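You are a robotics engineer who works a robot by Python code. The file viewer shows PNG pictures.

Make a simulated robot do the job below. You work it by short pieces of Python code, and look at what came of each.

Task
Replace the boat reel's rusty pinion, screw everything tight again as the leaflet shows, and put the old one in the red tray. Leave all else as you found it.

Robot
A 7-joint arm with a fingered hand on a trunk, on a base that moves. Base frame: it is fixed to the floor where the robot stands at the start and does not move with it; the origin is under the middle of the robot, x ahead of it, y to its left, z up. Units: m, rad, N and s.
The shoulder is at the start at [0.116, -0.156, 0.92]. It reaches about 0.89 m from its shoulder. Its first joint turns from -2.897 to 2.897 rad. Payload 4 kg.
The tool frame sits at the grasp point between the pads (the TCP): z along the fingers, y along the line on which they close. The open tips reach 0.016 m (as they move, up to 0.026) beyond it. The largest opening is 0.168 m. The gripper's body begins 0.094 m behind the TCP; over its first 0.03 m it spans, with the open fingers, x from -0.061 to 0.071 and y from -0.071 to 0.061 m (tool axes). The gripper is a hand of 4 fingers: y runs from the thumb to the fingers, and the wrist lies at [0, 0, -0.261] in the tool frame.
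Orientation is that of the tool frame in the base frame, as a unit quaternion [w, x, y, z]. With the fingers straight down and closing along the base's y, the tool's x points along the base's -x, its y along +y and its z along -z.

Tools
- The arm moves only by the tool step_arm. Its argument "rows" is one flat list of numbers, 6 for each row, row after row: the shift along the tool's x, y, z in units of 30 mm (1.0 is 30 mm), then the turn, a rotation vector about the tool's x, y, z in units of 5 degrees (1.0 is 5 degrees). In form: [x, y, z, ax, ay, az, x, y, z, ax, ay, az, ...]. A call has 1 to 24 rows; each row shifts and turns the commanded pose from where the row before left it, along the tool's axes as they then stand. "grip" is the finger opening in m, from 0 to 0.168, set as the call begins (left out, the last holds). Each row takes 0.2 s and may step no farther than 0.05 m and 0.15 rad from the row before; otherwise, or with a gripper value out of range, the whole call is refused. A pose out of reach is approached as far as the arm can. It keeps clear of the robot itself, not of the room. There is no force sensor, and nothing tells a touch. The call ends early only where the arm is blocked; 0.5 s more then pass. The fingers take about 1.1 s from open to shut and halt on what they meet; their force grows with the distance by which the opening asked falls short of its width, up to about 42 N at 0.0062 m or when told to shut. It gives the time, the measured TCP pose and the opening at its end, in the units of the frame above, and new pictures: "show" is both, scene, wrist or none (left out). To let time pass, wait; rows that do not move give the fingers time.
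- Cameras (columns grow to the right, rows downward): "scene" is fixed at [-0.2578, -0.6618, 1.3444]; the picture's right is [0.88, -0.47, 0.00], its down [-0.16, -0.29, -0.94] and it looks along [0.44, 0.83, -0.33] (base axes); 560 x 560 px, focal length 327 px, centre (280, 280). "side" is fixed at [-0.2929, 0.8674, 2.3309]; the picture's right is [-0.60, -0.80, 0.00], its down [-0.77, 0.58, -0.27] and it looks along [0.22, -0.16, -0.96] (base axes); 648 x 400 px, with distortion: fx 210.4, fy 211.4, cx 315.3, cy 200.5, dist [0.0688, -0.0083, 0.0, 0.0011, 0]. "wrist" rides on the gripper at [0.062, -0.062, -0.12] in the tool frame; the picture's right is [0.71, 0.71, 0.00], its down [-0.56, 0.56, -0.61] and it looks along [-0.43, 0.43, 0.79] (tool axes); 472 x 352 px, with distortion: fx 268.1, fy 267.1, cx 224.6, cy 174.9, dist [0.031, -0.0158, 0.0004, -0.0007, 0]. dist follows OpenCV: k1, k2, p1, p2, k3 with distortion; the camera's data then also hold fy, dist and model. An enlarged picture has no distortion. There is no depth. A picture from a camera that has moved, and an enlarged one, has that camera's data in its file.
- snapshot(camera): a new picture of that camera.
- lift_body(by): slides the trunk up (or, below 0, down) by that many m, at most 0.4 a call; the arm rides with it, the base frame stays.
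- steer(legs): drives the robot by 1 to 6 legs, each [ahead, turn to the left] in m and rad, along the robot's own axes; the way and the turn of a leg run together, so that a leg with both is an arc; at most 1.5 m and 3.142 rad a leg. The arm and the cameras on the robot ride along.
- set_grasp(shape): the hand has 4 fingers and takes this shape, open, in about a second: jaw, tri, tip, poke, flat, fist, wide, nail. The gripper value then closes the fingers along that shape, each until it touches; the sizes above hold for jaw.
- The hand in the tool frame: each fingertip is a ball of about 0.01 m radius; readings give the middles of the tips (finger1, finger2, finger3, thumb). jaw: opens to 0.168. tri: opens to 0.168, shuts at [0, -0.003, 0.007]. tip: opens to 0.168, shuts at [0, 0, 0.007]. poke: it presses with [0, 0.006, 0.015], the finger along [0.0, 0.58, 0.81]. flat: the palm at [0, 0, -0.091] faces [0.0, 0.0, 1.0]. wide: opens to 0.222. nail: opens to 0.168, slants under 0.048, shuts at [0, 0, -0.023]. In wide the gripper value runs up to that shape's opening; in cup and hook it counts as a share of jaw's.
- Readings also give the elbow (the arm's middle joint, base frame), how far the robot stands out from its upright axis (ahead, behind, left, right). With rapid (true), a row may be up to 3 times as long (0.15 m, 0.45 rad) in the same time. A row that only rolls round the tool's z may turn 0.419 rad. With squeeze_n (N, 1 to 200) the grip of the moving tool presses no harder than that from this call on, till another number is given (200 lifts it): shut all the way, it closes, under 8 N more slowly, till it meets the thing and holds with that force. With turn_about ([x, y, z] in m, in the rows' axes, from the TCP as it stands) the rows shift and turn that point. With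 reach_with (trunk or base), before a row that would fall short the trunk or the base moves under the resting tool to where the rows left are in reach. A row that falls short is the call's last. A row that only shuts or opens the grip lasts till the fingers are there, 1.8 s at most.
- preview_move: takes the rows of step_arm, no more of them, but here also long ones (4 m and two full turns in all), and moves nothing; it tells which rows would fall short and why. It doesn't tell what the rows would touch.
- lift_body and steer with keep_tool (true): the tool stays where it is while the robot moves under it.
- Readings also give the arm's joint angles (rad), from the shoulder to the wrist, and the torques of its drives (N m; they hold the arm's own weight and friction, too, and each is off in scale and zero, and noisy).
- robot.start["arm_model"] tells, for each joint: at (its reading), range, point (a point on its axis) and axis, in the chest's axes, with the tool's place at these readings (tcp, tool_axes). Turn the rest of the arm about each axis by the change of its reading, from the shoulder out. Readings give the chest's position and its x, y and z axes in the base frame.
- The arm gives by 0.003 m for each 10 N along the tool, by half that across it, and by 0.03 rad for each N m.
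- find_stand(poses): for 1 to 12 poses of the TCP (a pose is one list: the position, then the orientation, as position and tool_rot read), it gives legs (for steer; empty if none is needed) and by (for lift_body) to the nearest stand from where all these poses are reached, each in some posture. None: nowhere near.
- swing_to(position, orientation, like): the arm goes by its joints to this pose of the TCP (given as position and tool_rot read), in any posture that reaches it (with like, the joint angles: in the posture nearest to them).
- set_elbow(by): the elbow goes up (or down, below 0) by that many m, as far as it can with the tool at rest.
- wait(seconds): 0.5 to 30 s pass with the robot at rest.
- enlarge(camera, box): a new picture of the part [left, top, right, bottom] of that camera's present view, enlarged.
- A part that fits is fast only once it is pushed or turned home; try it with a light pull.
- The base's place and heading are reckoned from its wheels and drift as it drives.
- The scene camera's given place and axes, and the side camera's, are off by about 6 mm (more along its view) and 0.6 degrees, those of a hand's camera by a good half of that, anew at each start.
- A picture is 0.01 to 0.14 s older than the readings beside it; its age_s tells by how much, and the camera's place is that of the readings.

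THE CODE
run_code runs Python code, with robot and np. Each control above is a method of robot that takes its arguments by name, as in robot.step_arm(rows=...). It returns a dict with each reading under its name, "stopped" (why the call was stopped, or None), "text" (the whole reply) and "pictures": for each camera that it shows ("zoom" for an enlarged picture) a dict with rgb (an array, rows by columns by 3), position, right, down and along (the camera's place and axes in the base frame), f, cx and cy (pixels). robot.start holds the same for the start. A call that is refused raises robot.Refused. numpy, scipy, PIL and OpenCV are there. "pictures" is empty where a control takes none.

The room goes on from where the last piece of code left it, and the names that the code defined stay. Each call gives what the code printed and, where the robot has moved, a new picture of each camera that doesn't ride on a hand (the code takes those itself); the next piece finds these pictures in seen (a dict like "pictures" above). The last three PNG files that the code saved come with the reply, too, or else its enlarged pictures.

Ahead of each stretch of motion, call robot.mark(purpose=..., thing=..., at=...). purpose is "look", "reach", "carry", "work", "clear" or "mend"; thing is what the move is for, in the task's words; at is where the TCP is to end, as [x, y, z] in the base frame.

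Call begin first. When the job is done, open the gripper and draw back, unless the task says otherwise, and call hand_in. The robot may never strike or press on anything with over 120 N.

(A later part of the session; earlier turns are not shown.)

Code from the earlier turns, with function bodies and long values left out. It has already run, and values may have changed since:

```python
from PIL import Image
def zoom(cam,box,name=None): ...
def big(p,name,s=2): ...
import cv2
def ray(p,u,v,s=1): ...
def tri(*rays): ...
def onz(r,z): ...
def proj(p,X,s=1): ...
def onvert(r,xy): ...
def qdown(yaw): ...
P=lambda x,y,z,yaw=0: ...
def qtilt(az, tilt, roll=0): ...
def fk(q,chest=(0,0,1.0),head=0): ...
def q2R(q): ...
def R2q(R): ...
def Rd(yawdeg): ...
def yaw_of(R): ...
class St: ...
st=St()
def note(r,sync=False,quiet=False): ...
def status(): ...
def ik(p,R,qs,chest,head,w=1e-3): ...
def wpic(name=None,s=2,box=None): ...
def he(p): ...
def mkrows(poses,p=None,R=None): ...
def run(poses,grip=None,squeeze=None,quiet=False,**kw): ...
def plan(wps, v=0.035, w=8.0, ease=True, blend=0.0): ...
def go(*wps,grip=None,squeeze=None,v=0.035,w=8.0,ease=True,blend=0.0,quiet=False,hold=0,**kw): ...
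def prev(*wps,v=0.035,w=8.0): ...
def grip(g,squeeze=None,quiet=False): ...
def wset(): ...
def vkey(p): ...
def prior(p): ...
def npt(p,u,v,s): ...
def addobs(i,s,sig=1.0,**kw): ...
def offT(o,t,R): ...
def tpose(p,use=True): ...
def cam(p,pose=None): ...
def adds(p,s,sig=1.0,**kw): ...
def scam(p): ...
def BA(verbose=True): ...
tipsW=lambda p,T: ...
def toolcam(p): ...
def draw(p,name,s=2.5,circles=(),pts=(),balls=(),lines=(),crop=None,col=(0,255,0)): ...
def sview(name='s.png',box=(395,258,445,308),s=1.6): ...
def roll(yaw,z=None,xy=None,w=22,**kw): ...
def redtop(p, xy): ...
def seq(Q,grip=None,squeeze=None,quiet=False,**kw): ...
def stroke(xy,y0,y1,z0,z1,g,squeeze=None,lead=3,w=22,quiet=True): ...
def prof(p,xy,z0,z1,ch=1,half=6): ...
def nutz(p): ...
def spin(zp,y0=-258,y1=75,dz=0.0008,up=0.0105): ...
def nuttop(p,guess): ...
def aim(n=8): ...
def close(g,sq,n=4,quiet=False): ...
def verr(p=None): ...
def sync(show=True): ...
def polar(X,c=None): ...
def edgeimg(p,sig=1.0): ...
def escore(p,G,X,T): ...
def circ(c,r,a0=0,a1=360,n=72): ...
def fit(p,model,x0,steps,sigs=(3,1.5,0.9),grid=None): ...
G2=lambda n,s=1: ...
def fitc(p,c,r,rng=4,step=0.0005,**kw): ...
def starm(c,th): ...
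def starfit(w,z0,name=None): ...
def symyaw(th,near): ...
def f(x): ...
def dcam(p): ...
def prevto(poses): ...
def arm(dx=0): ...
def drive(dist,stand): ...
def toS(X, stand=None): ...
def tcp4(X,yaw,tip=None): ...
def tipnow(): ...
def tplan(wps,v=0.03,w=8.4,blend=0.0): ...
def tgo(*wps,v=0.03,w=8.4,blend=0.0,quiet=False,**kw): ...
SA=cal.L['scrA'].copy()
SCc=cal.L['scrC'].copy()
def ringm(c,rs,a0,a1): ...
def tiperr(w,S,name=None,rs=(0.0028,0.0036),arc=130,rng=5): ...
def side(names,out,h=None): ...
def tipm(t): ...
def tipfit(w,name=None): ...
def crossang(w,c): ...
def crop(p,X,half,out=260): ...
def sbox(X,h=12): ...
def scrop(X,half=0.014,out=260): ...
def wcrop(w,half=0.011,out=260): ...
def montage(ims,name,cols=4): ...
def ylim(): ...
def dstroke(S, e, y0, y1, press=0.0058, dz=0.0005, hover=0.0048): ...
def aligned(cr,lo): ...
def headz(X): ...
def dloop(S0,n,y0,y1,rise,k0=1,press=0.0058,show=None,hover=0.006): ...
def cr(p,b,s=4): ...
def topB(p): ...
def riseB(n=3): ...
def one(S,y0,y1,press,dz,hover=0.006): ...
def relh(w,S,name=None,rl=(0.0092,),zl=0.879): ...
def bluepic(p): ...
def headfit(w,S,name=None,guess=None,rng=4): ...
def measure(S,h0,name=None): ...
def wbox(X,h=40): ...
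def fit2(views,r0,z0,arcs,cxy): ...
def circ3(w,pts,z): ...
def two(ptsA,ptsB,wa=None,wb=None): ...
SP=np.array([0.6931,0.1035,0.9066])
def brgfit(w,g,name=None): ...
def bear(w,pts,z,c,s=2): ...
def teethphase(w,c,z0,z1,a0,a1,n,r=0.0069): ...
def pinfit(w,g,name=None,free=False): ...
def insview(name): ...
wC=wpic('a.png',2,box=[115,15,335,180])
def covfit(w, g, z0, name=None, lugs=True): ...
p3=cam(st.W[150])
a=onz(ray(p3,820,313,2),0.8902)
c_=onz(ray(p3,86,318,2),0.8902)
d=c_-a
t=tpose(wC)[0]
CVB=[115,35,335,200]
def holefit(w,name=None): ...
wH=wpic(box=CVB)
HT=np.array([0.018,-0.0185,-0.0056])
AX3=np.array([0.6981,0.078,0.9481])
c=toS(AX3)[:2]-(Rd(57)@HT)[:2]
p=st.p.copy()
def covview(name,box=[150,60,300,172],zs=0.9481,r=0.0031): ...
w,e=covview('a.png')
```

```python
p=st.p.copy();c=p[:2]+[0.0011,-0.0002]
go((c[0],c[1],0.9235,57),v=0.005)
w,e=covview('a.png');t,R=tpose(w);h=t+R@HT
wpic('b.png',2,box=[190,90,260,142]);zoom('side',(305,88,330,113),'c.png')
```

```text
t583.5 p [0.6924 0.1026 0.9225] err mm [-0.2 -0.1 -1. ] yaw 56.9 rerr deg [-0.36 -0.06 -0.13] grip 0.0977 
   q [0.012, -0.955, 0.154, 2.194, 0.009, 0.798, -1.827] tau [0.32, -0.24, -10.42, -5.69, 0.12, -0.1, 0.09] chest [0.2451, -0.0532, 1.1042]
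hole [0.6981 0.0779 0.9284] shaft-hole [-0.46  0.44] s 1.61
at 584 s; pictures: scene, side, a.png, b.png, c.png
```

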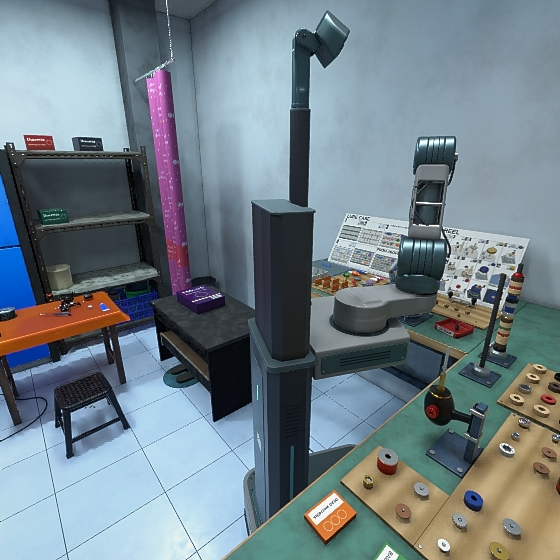

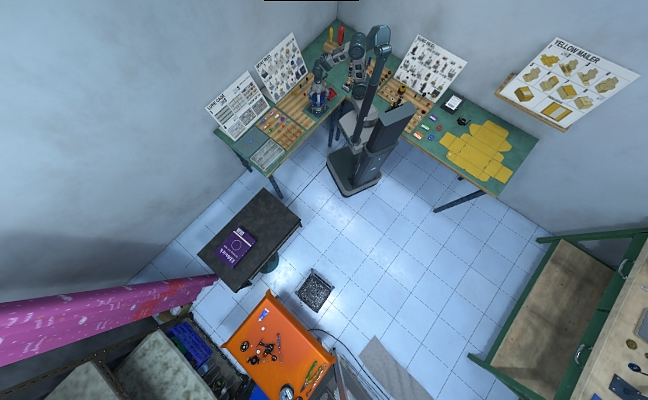

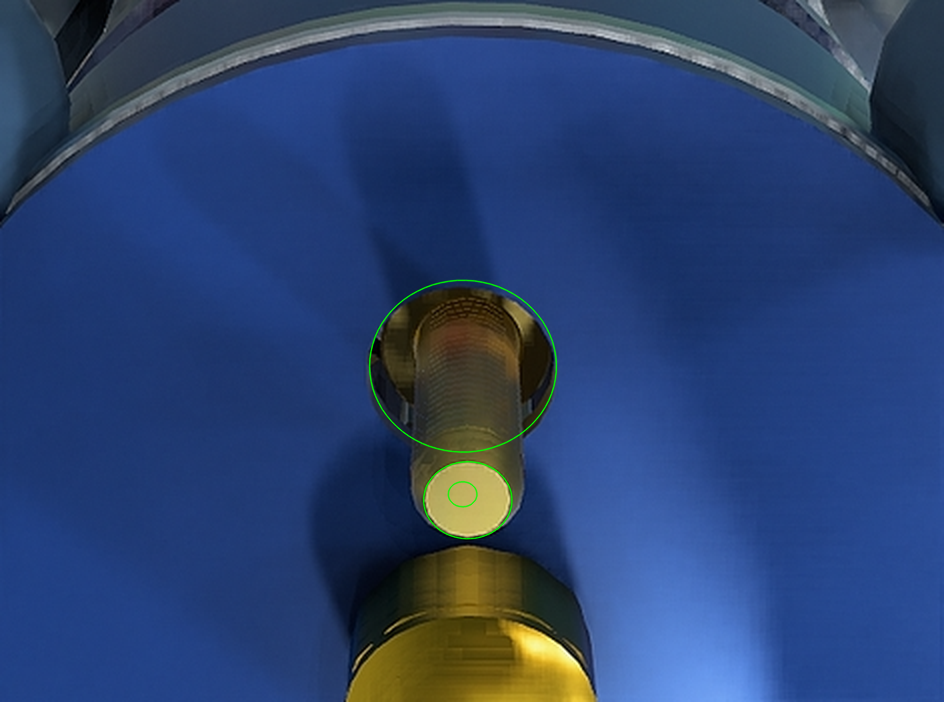

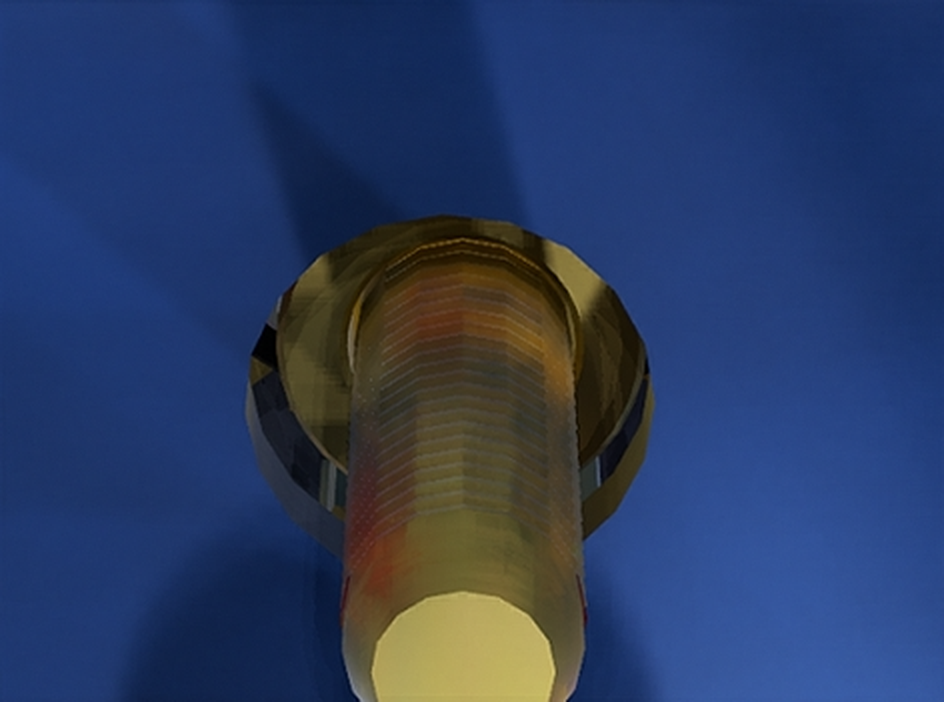

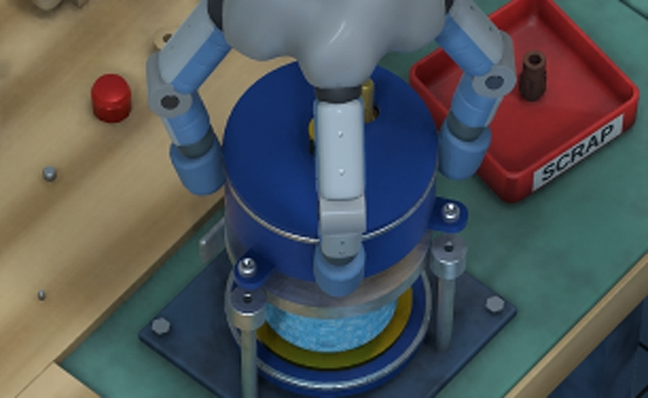

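```python
p=st.p.copy();c=p[:2]+[-0.0004,0.0]
go((c[0],c[1],0.9145,57),v=0.002)
w,e=covview('a.png');zoom('side',(305,88,330,113),'b.png');wpic('c.png',2,box=[125,0,325,150])
```

```text
t585.1 p [0.6931 0.1053 0.9137] err mm [ 0.9  2.6 -0.8] yaw 56.9 rerr deg [-0.36 -0.06 -0.13] grip 0.0977 
   q [0.01, -0.955, 0.176, 2.199, 0.007, 0.768, -1.827] tau [0.55, 0.34, -10.46, -5.78, 0.0, -0.07, 0.03] chest [0.2452, -0.0531, 1.1042]
hole [0.6989 0.0795 0.9193] shaft-hole [-0.36 -0.6 ] s 1.40
at 585 s; pictures: scene, side, a.png, b.png, c.png
```

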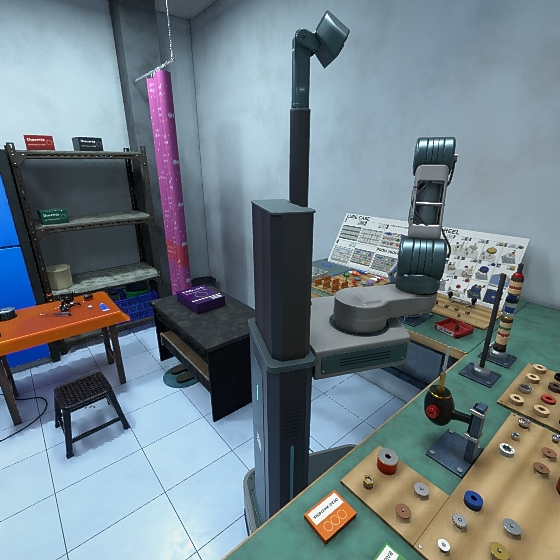

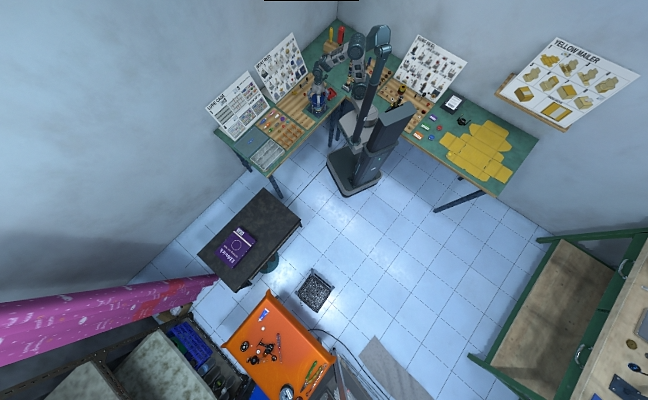

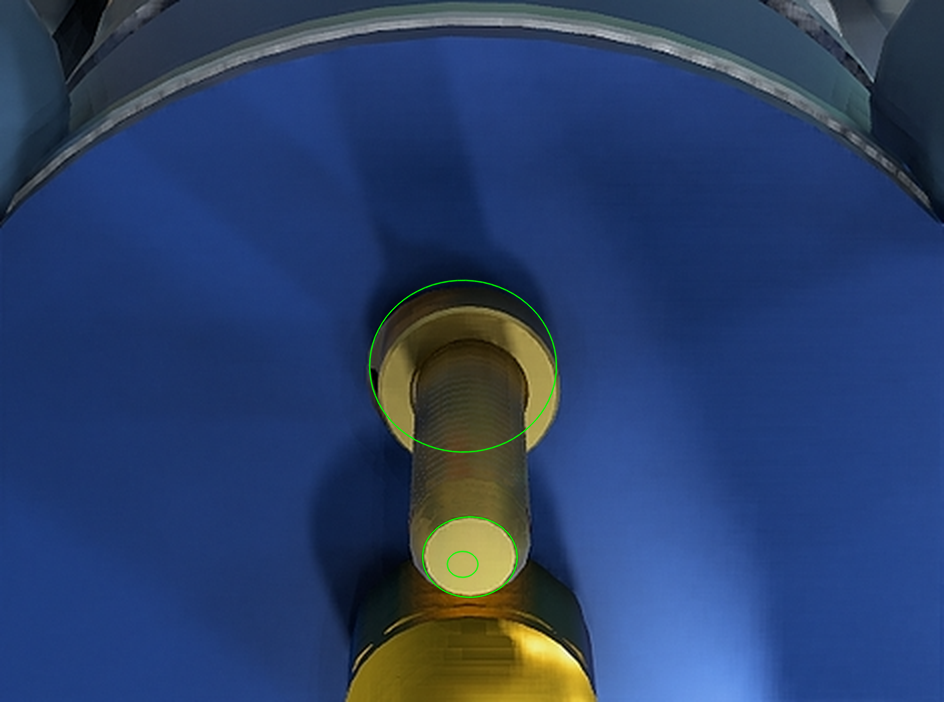

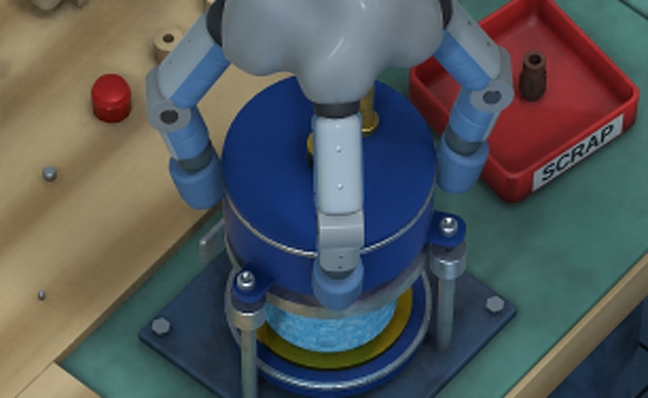

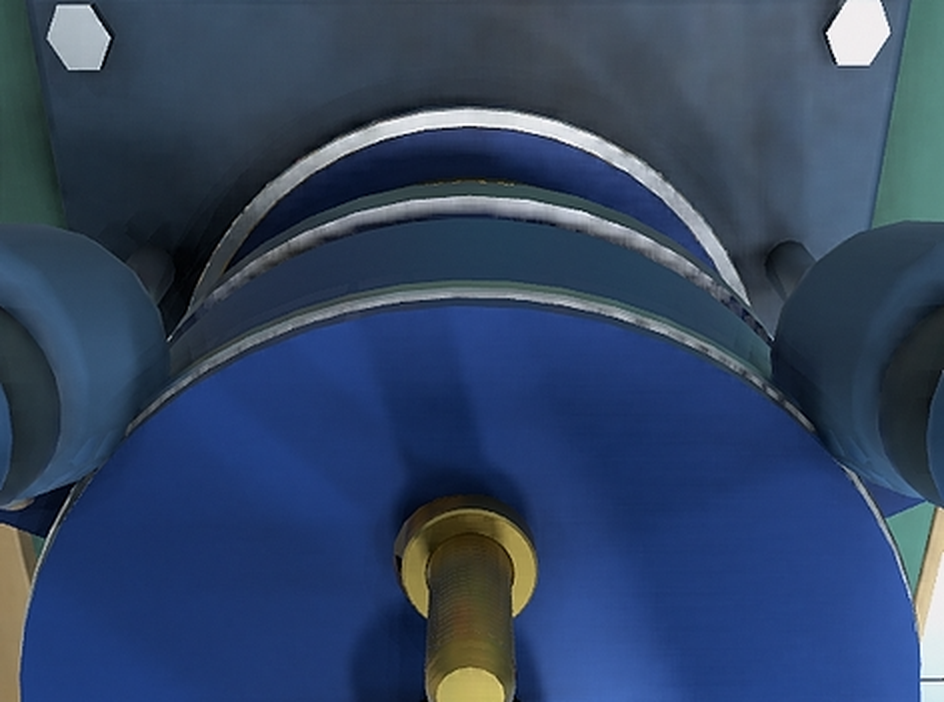

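```python
p=st.p.copy();c=p[:2]+[-0.0003,-0.0007]
go((c[0],c[1],0.9125,57),(c[0],c[1],0.9052,57),v=0.002)
w,e=covview('a.png');zoom('side',(305,88,330,113),'b.png');wpic('c.png',2,box=[125,0,325,150])
```

```text
t586.5 p [0.6915 0.1022 0.906 ] err mm [-0.4  0.2  0.8] yaw 56.6 rerr deg [-0.25 -0.26 -0.38] grip 0.0977 
   q [0.012, -0.956, 0.192, 2.215, 0.007, 0.735, -1.824] tau [1.02, 0.03, -10.16, -4.82, 0.01, 0.21, -0.03] chest [0.2452, -0.053, 1.1042]
hole [0.6974 0.0778 0.912 ] shaft-hole [0.3  1.07] s 1.30
at 587 s; pictures: scene, side, a.png, b.png, c.png
```

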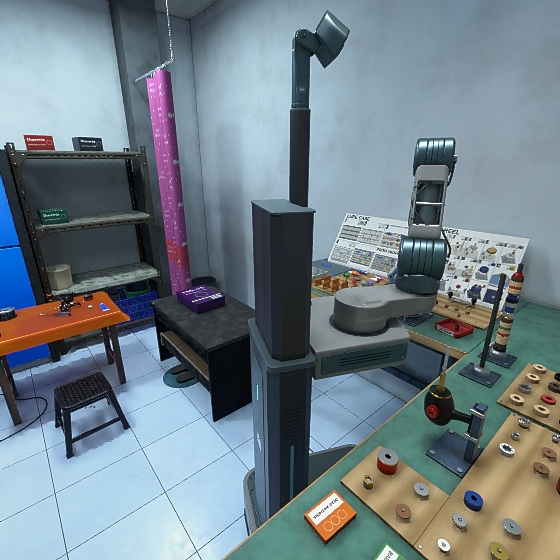

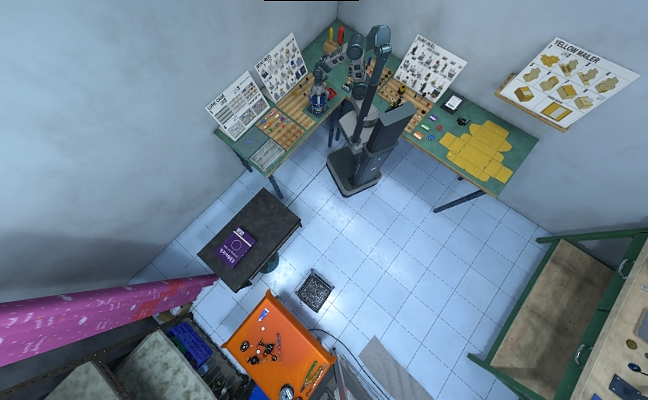

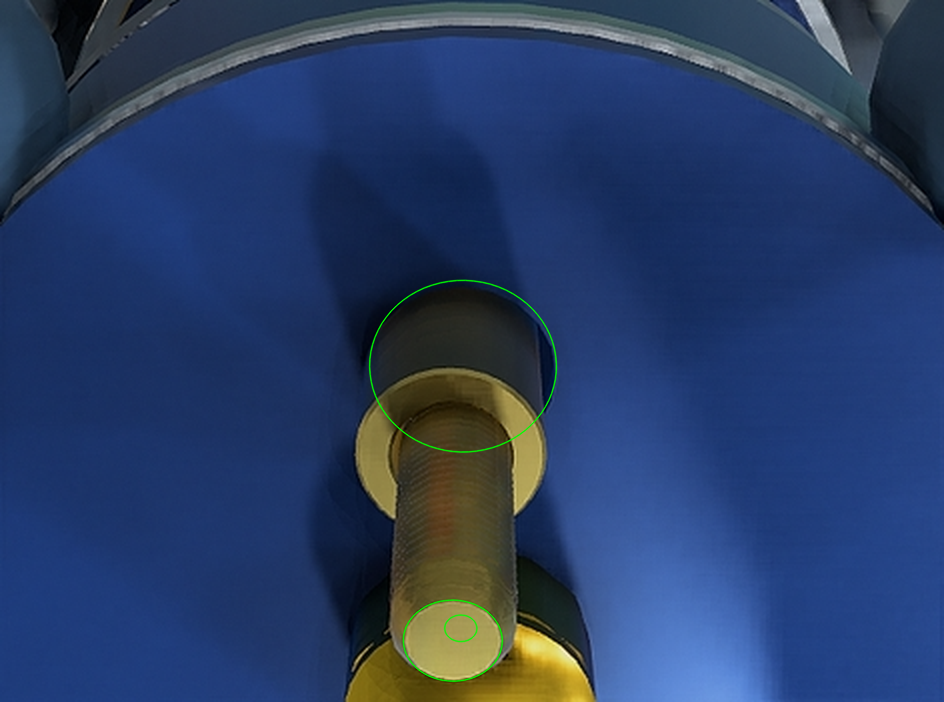

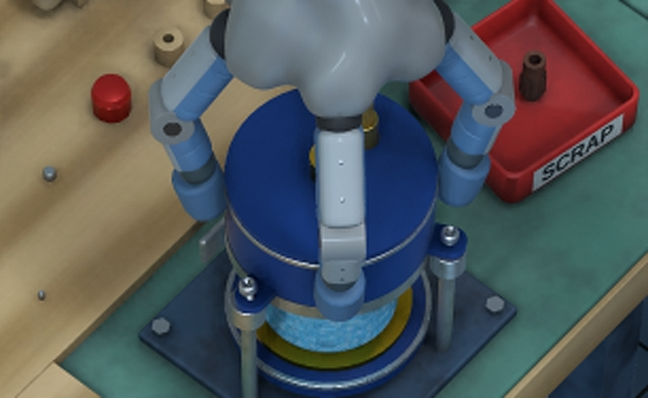

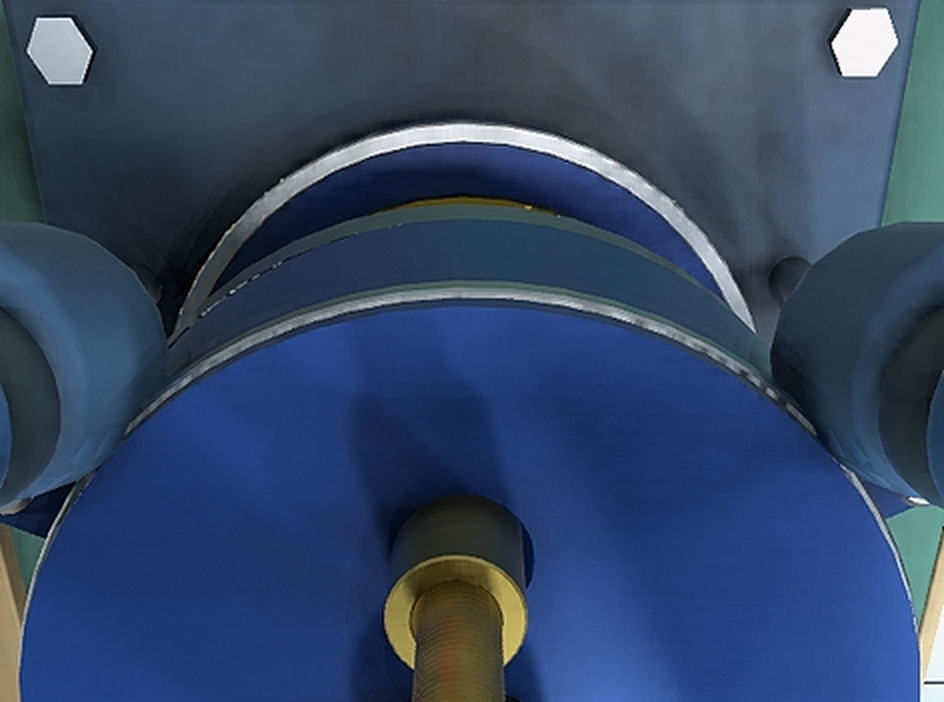

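```python
sync();p=st.p.copy()
seq([[p[0]+0.0006,p[1]+0.0004,p[2]+0.0002,57.2],[p[0]+0.0007,p[1]+0.0005,p[2]-0.0003,57.3]])
wpic('c.png',2,box=[125,0,325,150])
robot.mark(purpose='clear',thing='side cover',at=[0.693,0.104,0.975])
seq([np.r_[st.p,st.yaw]]*2,grip=0.125)
wS=wpic('a.png',2,box=[115,35,335,200]);zoom('side',(305,88,330,113),'b.png');print(wS['id'])
```

```text
aim - record mm [-0.   0.3 -0.3]
t587.1 p [0.6917 0.1024 0.9055] err mm [-0.9 -0.4  0.9] yaw 56.9 rerr deg [-0.2  -0.11 -0.43] grip 0.0976 
   q [0.014, -0.955, 0.197, 2.211, 0.003, 0.735, -1.829] tau [1.3, 0.68, -9.32, -5.19, 0.33, -0.07, -0.2] chest [0.2449, -0.0531, 1.1043]
t588.5 p [0.693  0.1022 0.9051] err mm [ 0.4 -0.6  0.5] yaw 57.1 rerr deg [-0.15 -0.21 -0.17] grip 0.125 
   q [0.014, -0.955, 0.199, 2.211, 0.007, 0.731, -1.834] tau [0.37, -0.2, -10.2, -5.54, 0.08, 0.01, 0.02] chest [0.2451, -0.0532, 1.1042]
226
at 589 s; pictures: scene, side, c.png, a.png, b.png
```

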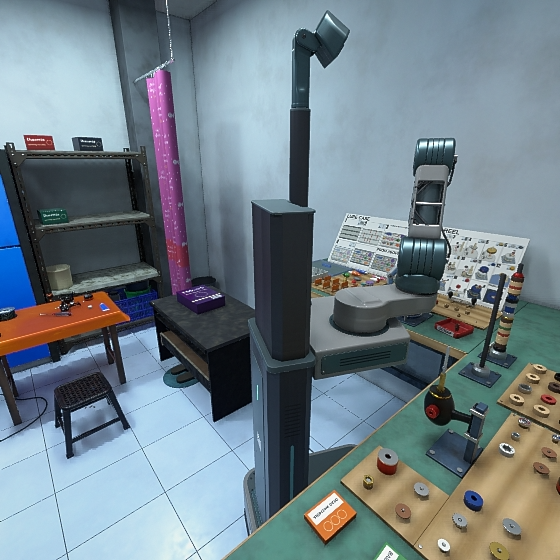

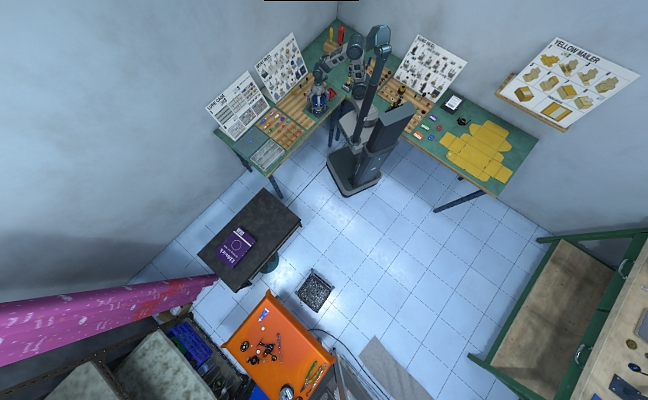

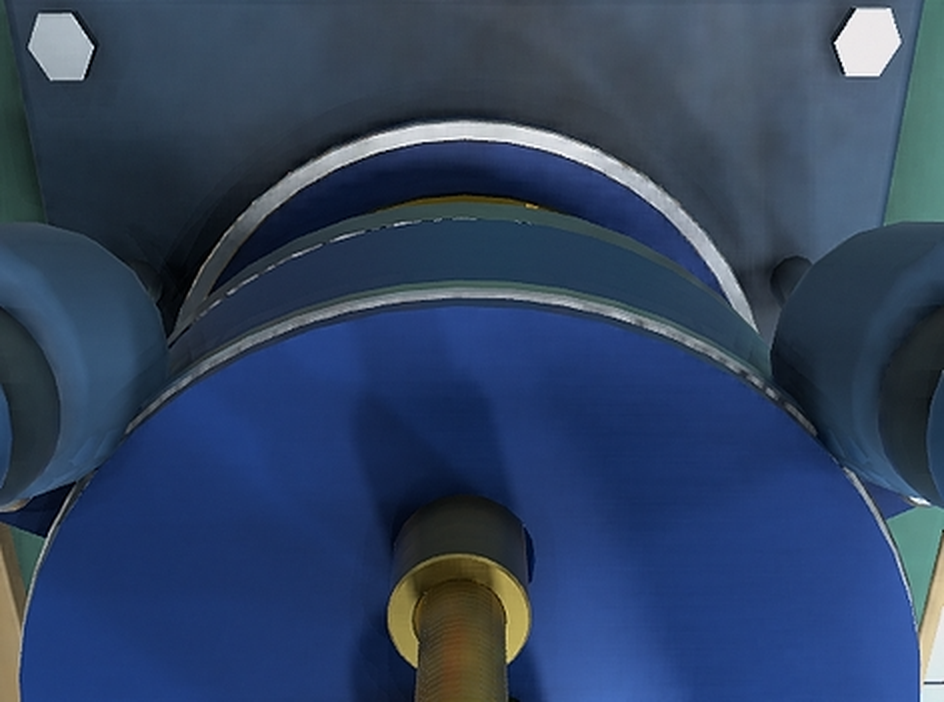

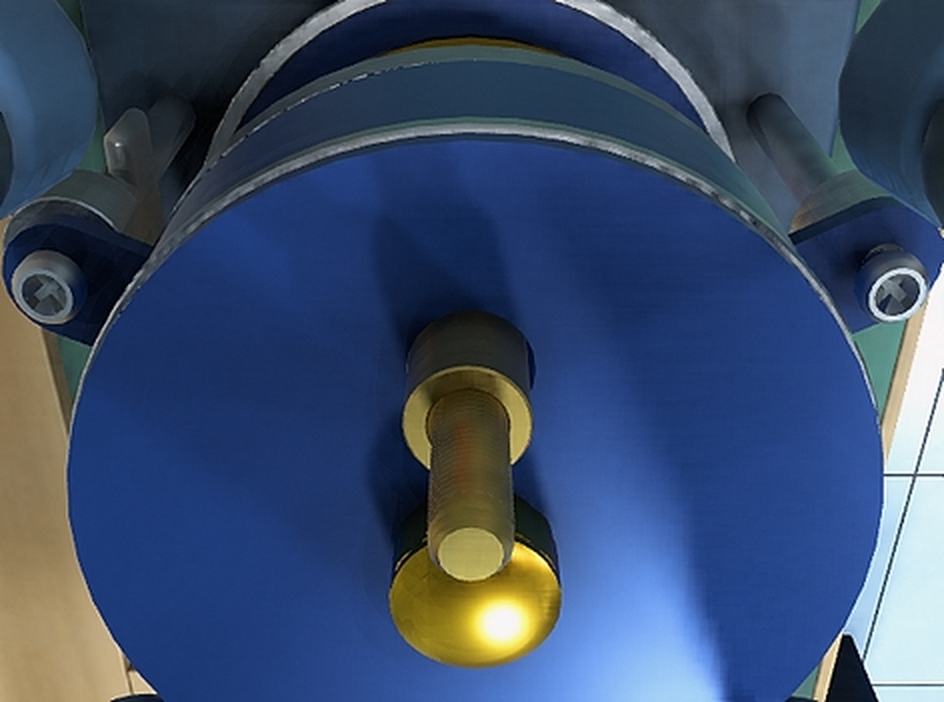

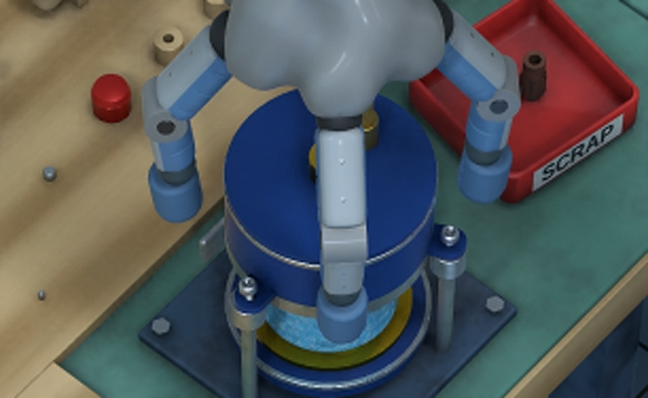

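```python
p=cam(wS)
def two_screws(w,ga,gc):
    p=cam(w);o=[]
    for g in (ga,gc):
        X=onz(ray(p,g[0],g[1],2),0.8902)
        x,s=fit(p,lambda y:ringm([y[0],y[1],0.8902],(0.0028,0.0036),0,360),X[:2],[2e-4,2e-4],sigs=(1.2,0.8));o.append(x)
    d=o[1]-o[0];L=np.linalg.norm(d);return o,L,np.degrees(np.arctan2(d[1],d[0])),p['position'][2]-(p['position'][2]-0.8902)*0.1117/L
print(two_screws(wS,(897,293),(43,295)));print(two_screws(st.W[150],(820,313),(86,318)));print(two_screws(st.W[152],(654,195),(255,199)))
print('shaft z check',onvert(ray(p,470,554,2),AX3[:2]),onz(ray(p,470,554,2),0.9481))
montage([cr(wS,(0,85,90,185),5),cr(wS,(382,85,472,185),5)],'a.png',cols=2)
p=st.p.copy();go((p[0],p[1],0.975,57),v=0.02)
wS2=wpic('b.png',2,box=[135,0,325,142]);print(tpose(wS2)[0],tpose(st.W[150])[0])
```

```text
([array([0.6431, 0.0667]), array([0.7527, 0.0903])], np.float64(0.11211517768573934), np.float64(12.156984542815447), np.float64(0.8907281835071219))
([array([0.6434, 0.0657]), array([0.7529, 0.0896])], np.float64(0.11208932477772252), np.float64(12.32525700995154), np.float64(0.8909357125887369))
([array([0.6447, 0.0654]), array([0.7517, 0.0893])], np.float64(0.10964263864162312), np.float64(12.613063556485258), np.float64(0.8874900223130516))
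shaft z check [0.698  0.078  0.9491] [0.6978 0.0787 0.9481]
t590.0 p [0.6922 0.1021 0.9755] err mm [-0.4 -0.7  0.5] yaw 57.0 rerr deg [-0.25 -0.26 -0.03] grip 0.125 
   q [0.009, -0.948, 0.038, 2.121, 0.009, 0.984, -1.84] tau [0.37, 0.23, -8.94, -6.77, -0.04, -0.02, -0.02] chest [0.2451, -0.053, 1.1042]
[0.6934 0.1022 0.9756] [0.6946 0.1044 0.9739]
at 590 s; pictures: scene, side, a.png, b.png
```

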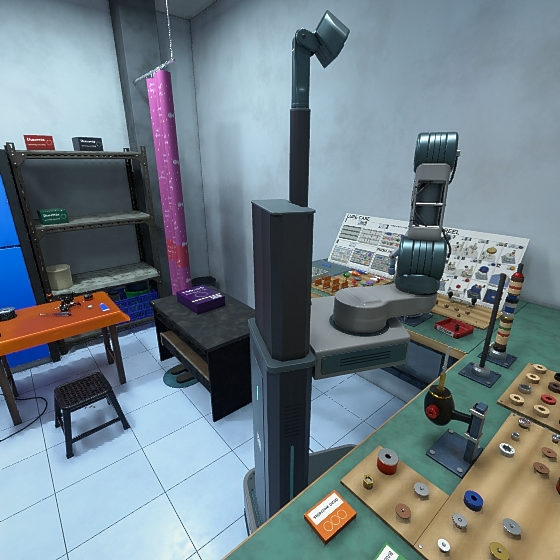

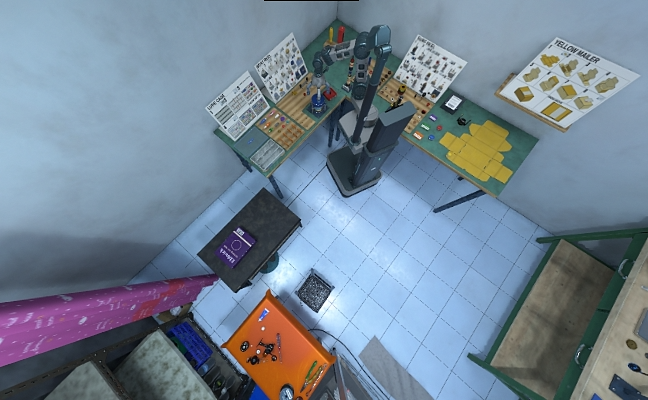

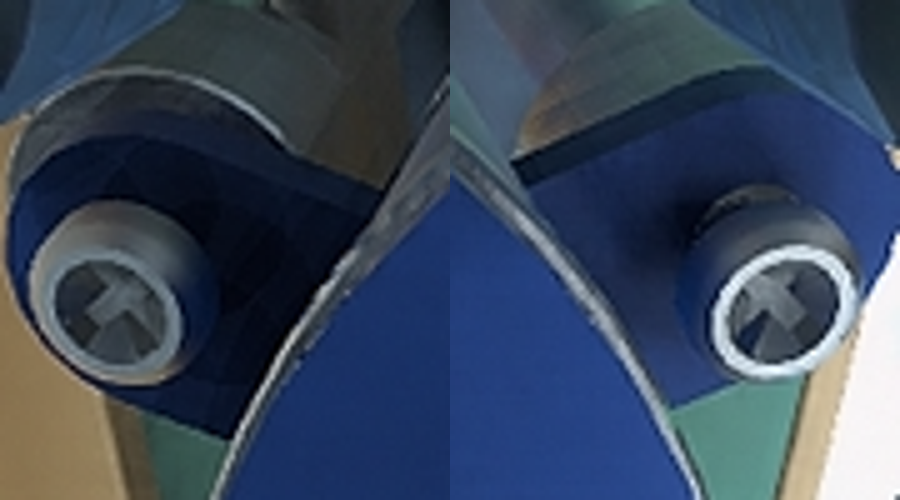

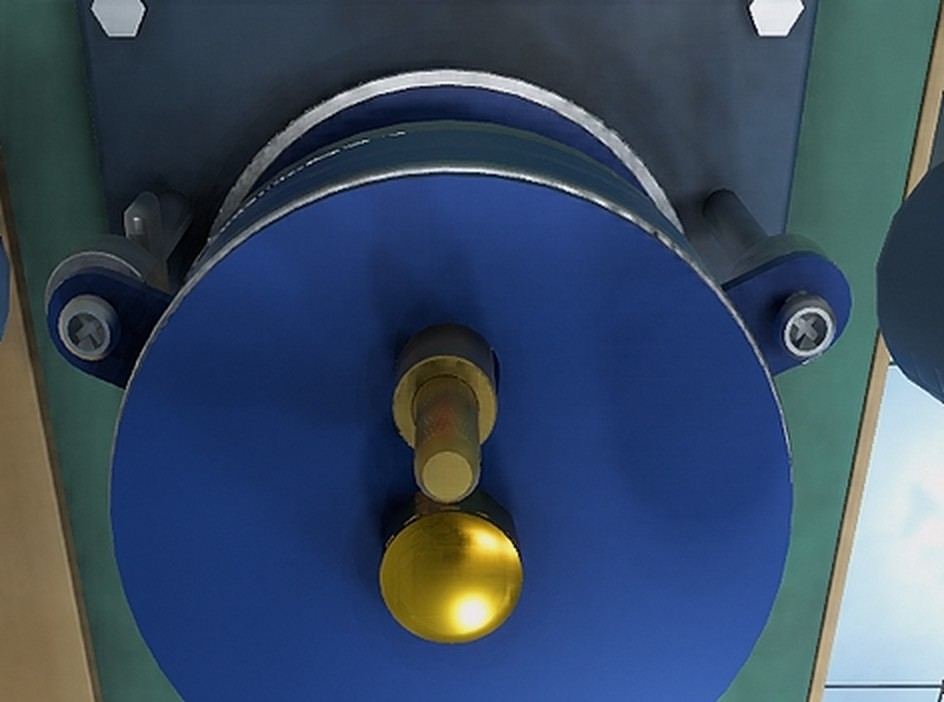

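```python
w0=st.W[150]
def rect(w,X,z,h=0.014,n=420):
    p=cam(w);g=np.linspace(-h,h,n);ex=np.array([-np.cos(np.radians(12)),-np.sin(np.radians(12))]);ey=np.array([-np.sin(np.radians(12)),np.cos(np.radians(12))])
    P=X[None,None,:2]+g[None,:,None]*ex+g[:,None,None]*ey;P=np.dstack([P,np.full((n,n),z)])-p['position']
    d=P@p['along'];u=(P@p['right'])/d*p['f']+p['cx'];v=(P@p['down'])/d*p.get('fy',p['f'])+p['cy']
    im=cv2.remap(p['rgb'],u.astype(np.float32),v.astype(np.float32),cv2.INTER_CUBIC);im=np.clip(255*(im/255.)**0.7,0,255).astype(np.uint8)
    for r in (0.0089,): cv2.circle(im,(n//2,n//2),int(r/h*n/2),(0,255,0),1)
    return im
montage([rect(w,S,0.879) for w in (w0,wS2) for S in (SCc,SA)],'a.png',cols=2)
print(two_screws(wS2,(808,329),(85,332)))
```

```text
([array([0.6435, 0.0666]), array([0.7528, 0.0902])], np.float64(0.11180703000420955), np.float64(12.184369967399887), np.float64(0.8904045047827609))
at 590 s; pictures: a.png
```

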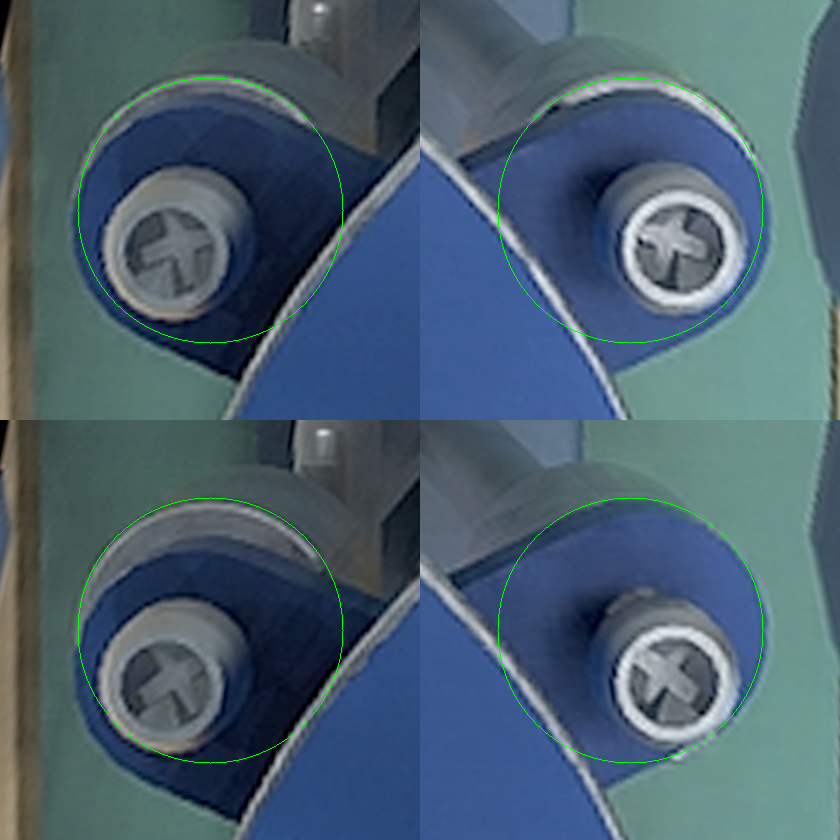

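```python
def plane(w,z,c,hx,hy,res=1e-4):
    p=cam(w);gx=np.arange(-hx,hx,res);gy=np.arange(-hy,hy,res);ex=np.array([-np.cos(np.radians(12)),-np.sin(np.radians(12))]);ey=np.array([-np.sin(np.radians(12)),np.cos(np.radians(12))])
    P=np.array(c)[None,None,:2]+gx[None,:,None]*ex+gy[:,None,None]*ey;P=np.dstack([P,np.full(P.shape[:2],z)])-p['position']
    d=P@p['along'];u=(P@p['right'])/d*p['f']+p['cx'];v=(P@p['down'])/d*p.get('fy',p['f'])+p['cy']
    return cv2.remap(p['rgb'],u.astype(np.float32),v.astype(np.float32),cv2.INTER_CUBIC)
def pose_rel(w):
    p=cam(w)
    sh,_=fit(p,lambda y:ringm([y[0],y[1],0.9481],(0.0031,),0,360),AX3[:2],[3e-4,3e-4],grid=G2(5),sigs=(2,1.5,1))
    ct,_=fit(p,lambda y:ringm([y[0],y[1],0.912],(0.0517,),-20,225),SP[:2],[3e-4,3e-4],grid=G2(5),sigs=(2,1.5,1))
    cp,_=fit(p,lambda y:ringm([y[0],y[1],0.921],(0.0102,),0,200),SP[:2],[3e-4,3e-4],grid=G2(5),sigs=(2,1.5,1))
    print('shaft',sh,'cover-shaft',np.round((ct-sh)*1e3,2),'cap-shaft',np.round((cp-sh)*1e3,2));return ct-sh,cp-sh
a=pose_rel(w0);b=pose_rel(wS2);print('shift',np.round((b[0]-a[0])*1e3,2),np.round((b[1]-a[1])*1e3,2))
A_=plane(w0,0.884,SP-[0,0.02,0],0.075,0.03);B_=plane(wS2,0.884,SP-[0,0.02,0],0.075,0.03)
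g=lambda im:(255*(im/255.)**0.6).astype(np.uint8)
Image.fromarray(np.concatenate([g(A_),g(B_)],0)).save('a.png')
zb=zoom('side',(308,98,320,110),'b.png')
```

```text
shaft [0.6978 0.0782] cover-shaft [-5.12 24.93] cap-shaft [-5.32 26.32]
shaft [0.6979 0.0786] cover-shaft [-5.72 24.91] cap-shaft [-5.89 26.07]
shift [-0.6  -0.02] [-0.57 -0.25]
at 590 s; pictures: a.png, b.png
```

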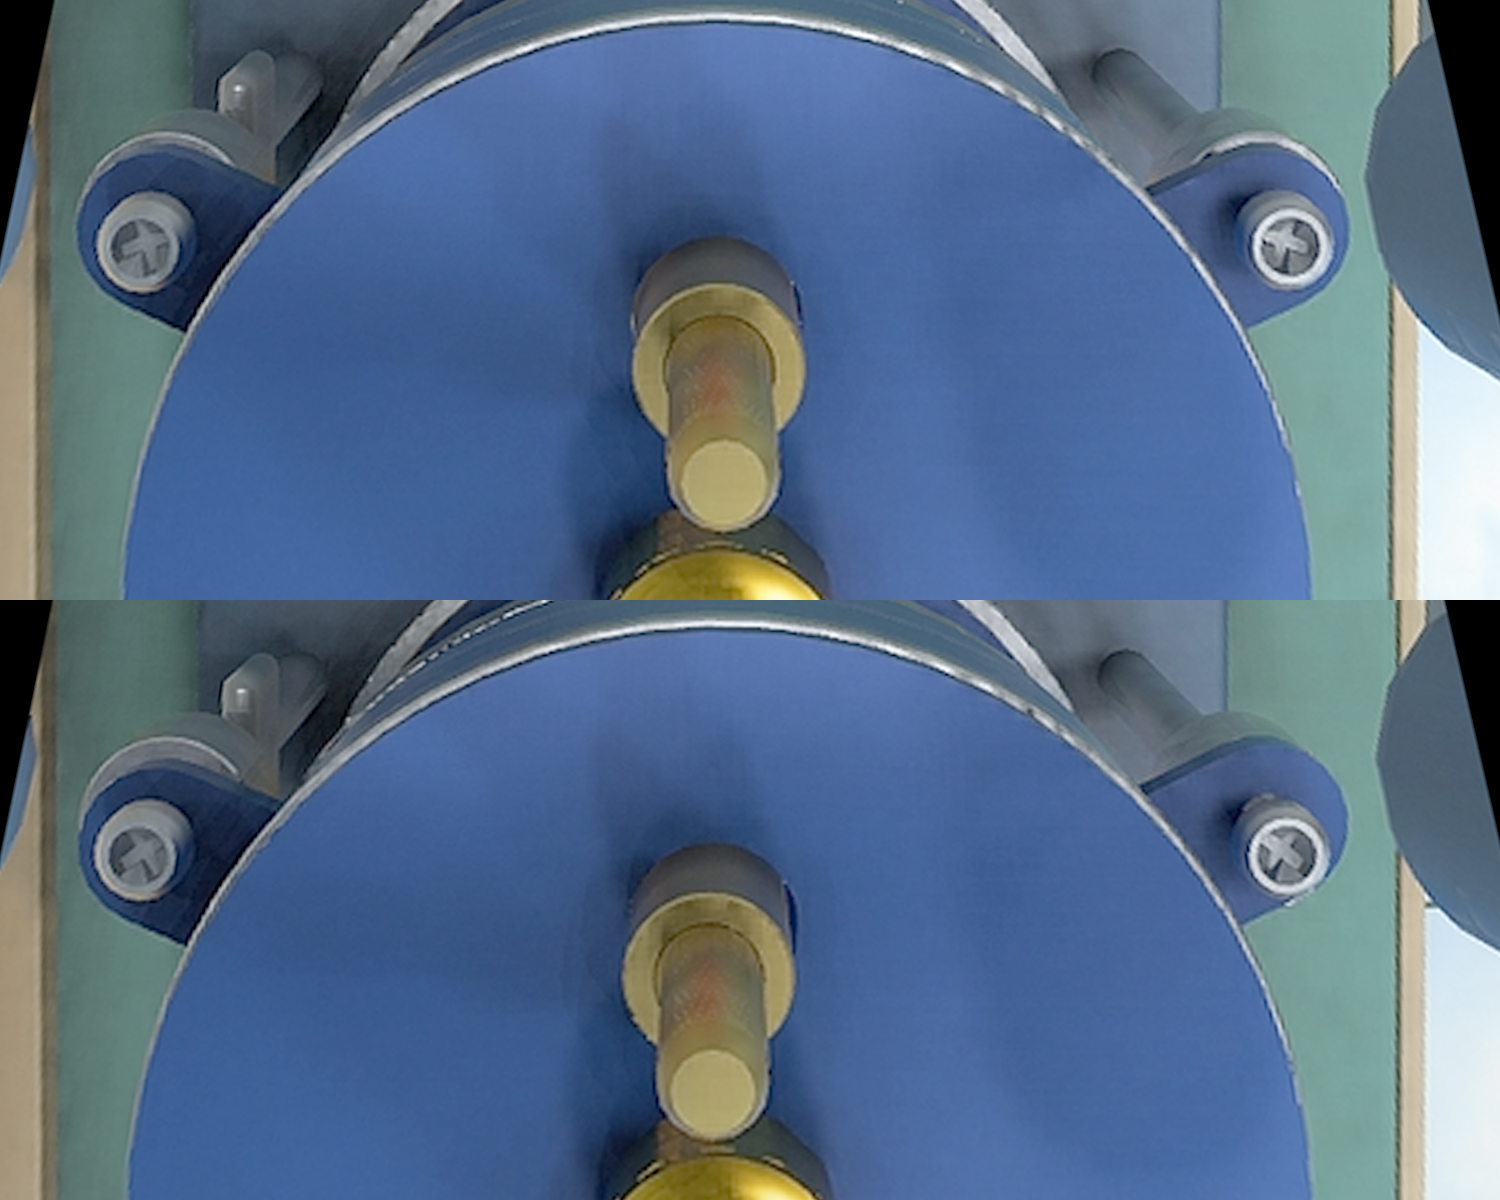

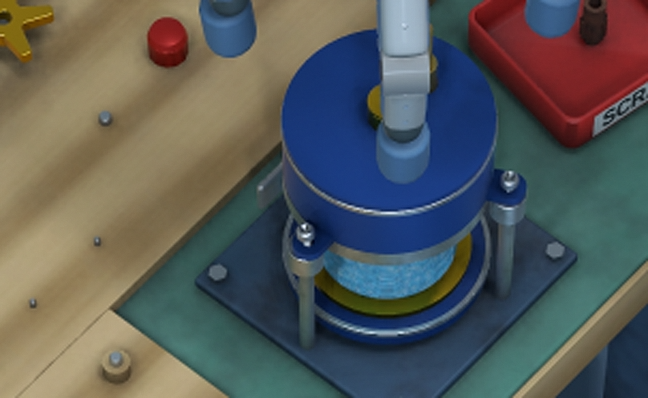

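```python
robot.mark(purpose='mend',thing='side cover (turn it true over the screw holes)',at=[0.692,0.103,0.907])
p=st.p.copy();c=p[:2]+[-0.0006,0.0005]
go((c[0],c[1],0.92,58),(c[0],c[1],0.9068,58),v=0.015,quiet=True)
close(0.088,10,3)
def lugview(name):
    w=wpic(box=[115,0,335,165]);big(w,name,2);return w
w=lugview('a.png')
```

```text
t593.3 p [0.6932 0.1016 0.9066] err mm [ 1.2 -1.7 -0.2] yaw 57.8 rerr deg [-0.2  -0.11 -0.2 ] grip 0.0981 
   q [0.01, -0.951, 0.195, 2.208, 0.007, 0.742, -1.847] tau [0.55, -0.08, -9.81, -5.57, -0.26, -0.01, -0.14] chest [0.2451, -0.0532, 1.1043]
   tips [[0.0593, -0.0003, 0.007], [-0.0003, 0.0601, 0.0065], [-0.0591, -0.0002, 0.0068], [0.0004, -0.0583, 0.0059]]
at 593 s; pictures: scene, side, a.png
```

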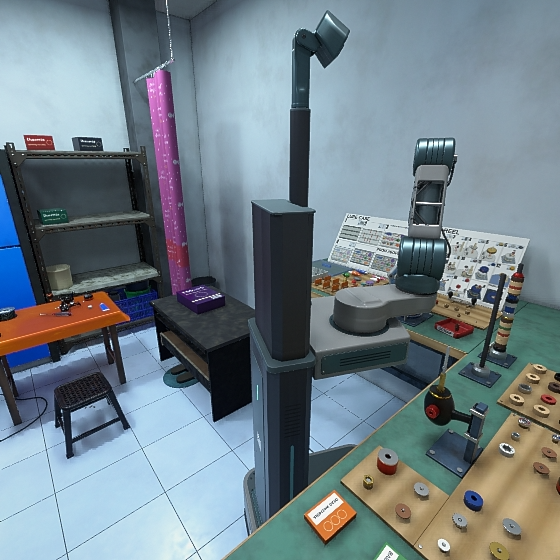

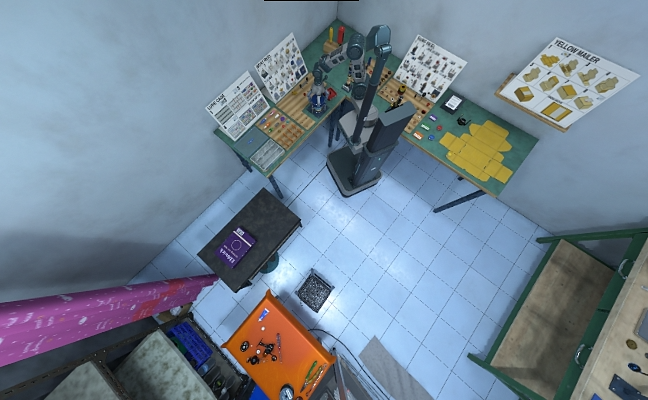

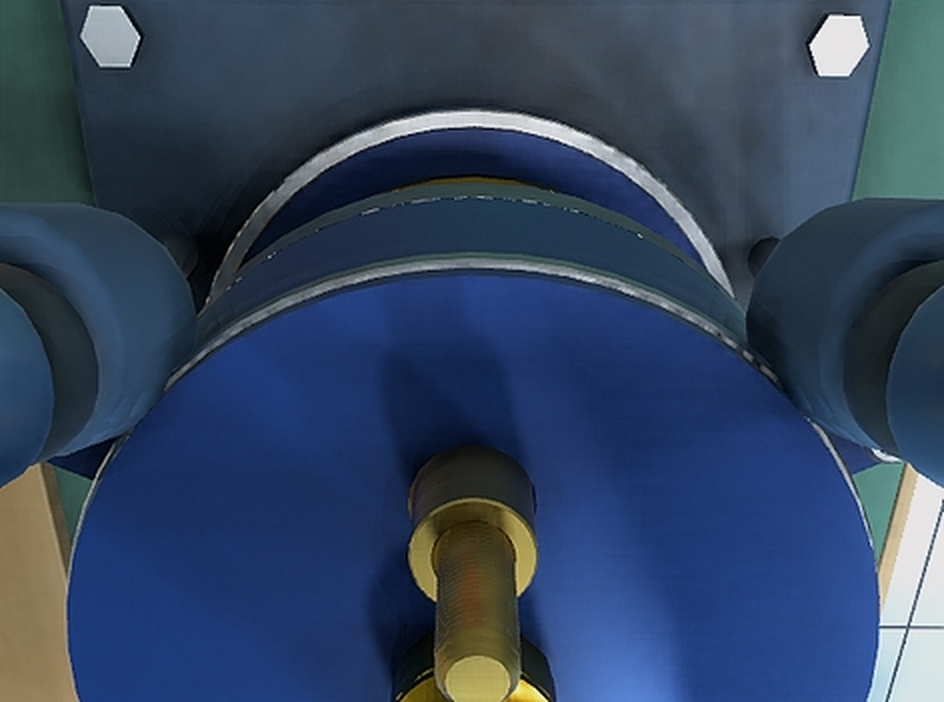

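```python
p=st.p.copy()
seq([[p[0],p[1],p[2]+0.0004,57.4],[p[0],p[1],p[2]+0.0002,56.8],[p[0],p[1],p[2]-0.0003,56.8]])
w=lugview('a.png');zoom('side',(308,98,320,110),'b.png')
```

```text
t594.2 p [0.6921 0.1045 0.9075] err mm [0.1 1.2 1. ] yaw 56.7 rerr deg [-0.41  0.04 -0.08] grip 0.0981 
   q [0.007, -0.949, 0.194, 2.21, 0.005, 0.742, -1.827] tau [0.54, 0.1, -10.01, -5.74, -0.04, -0.16, -0.04] chest [0.2451, -0.0532, 1.1042]
at 594 s; pictures: scene, side, a.png, b.png
```

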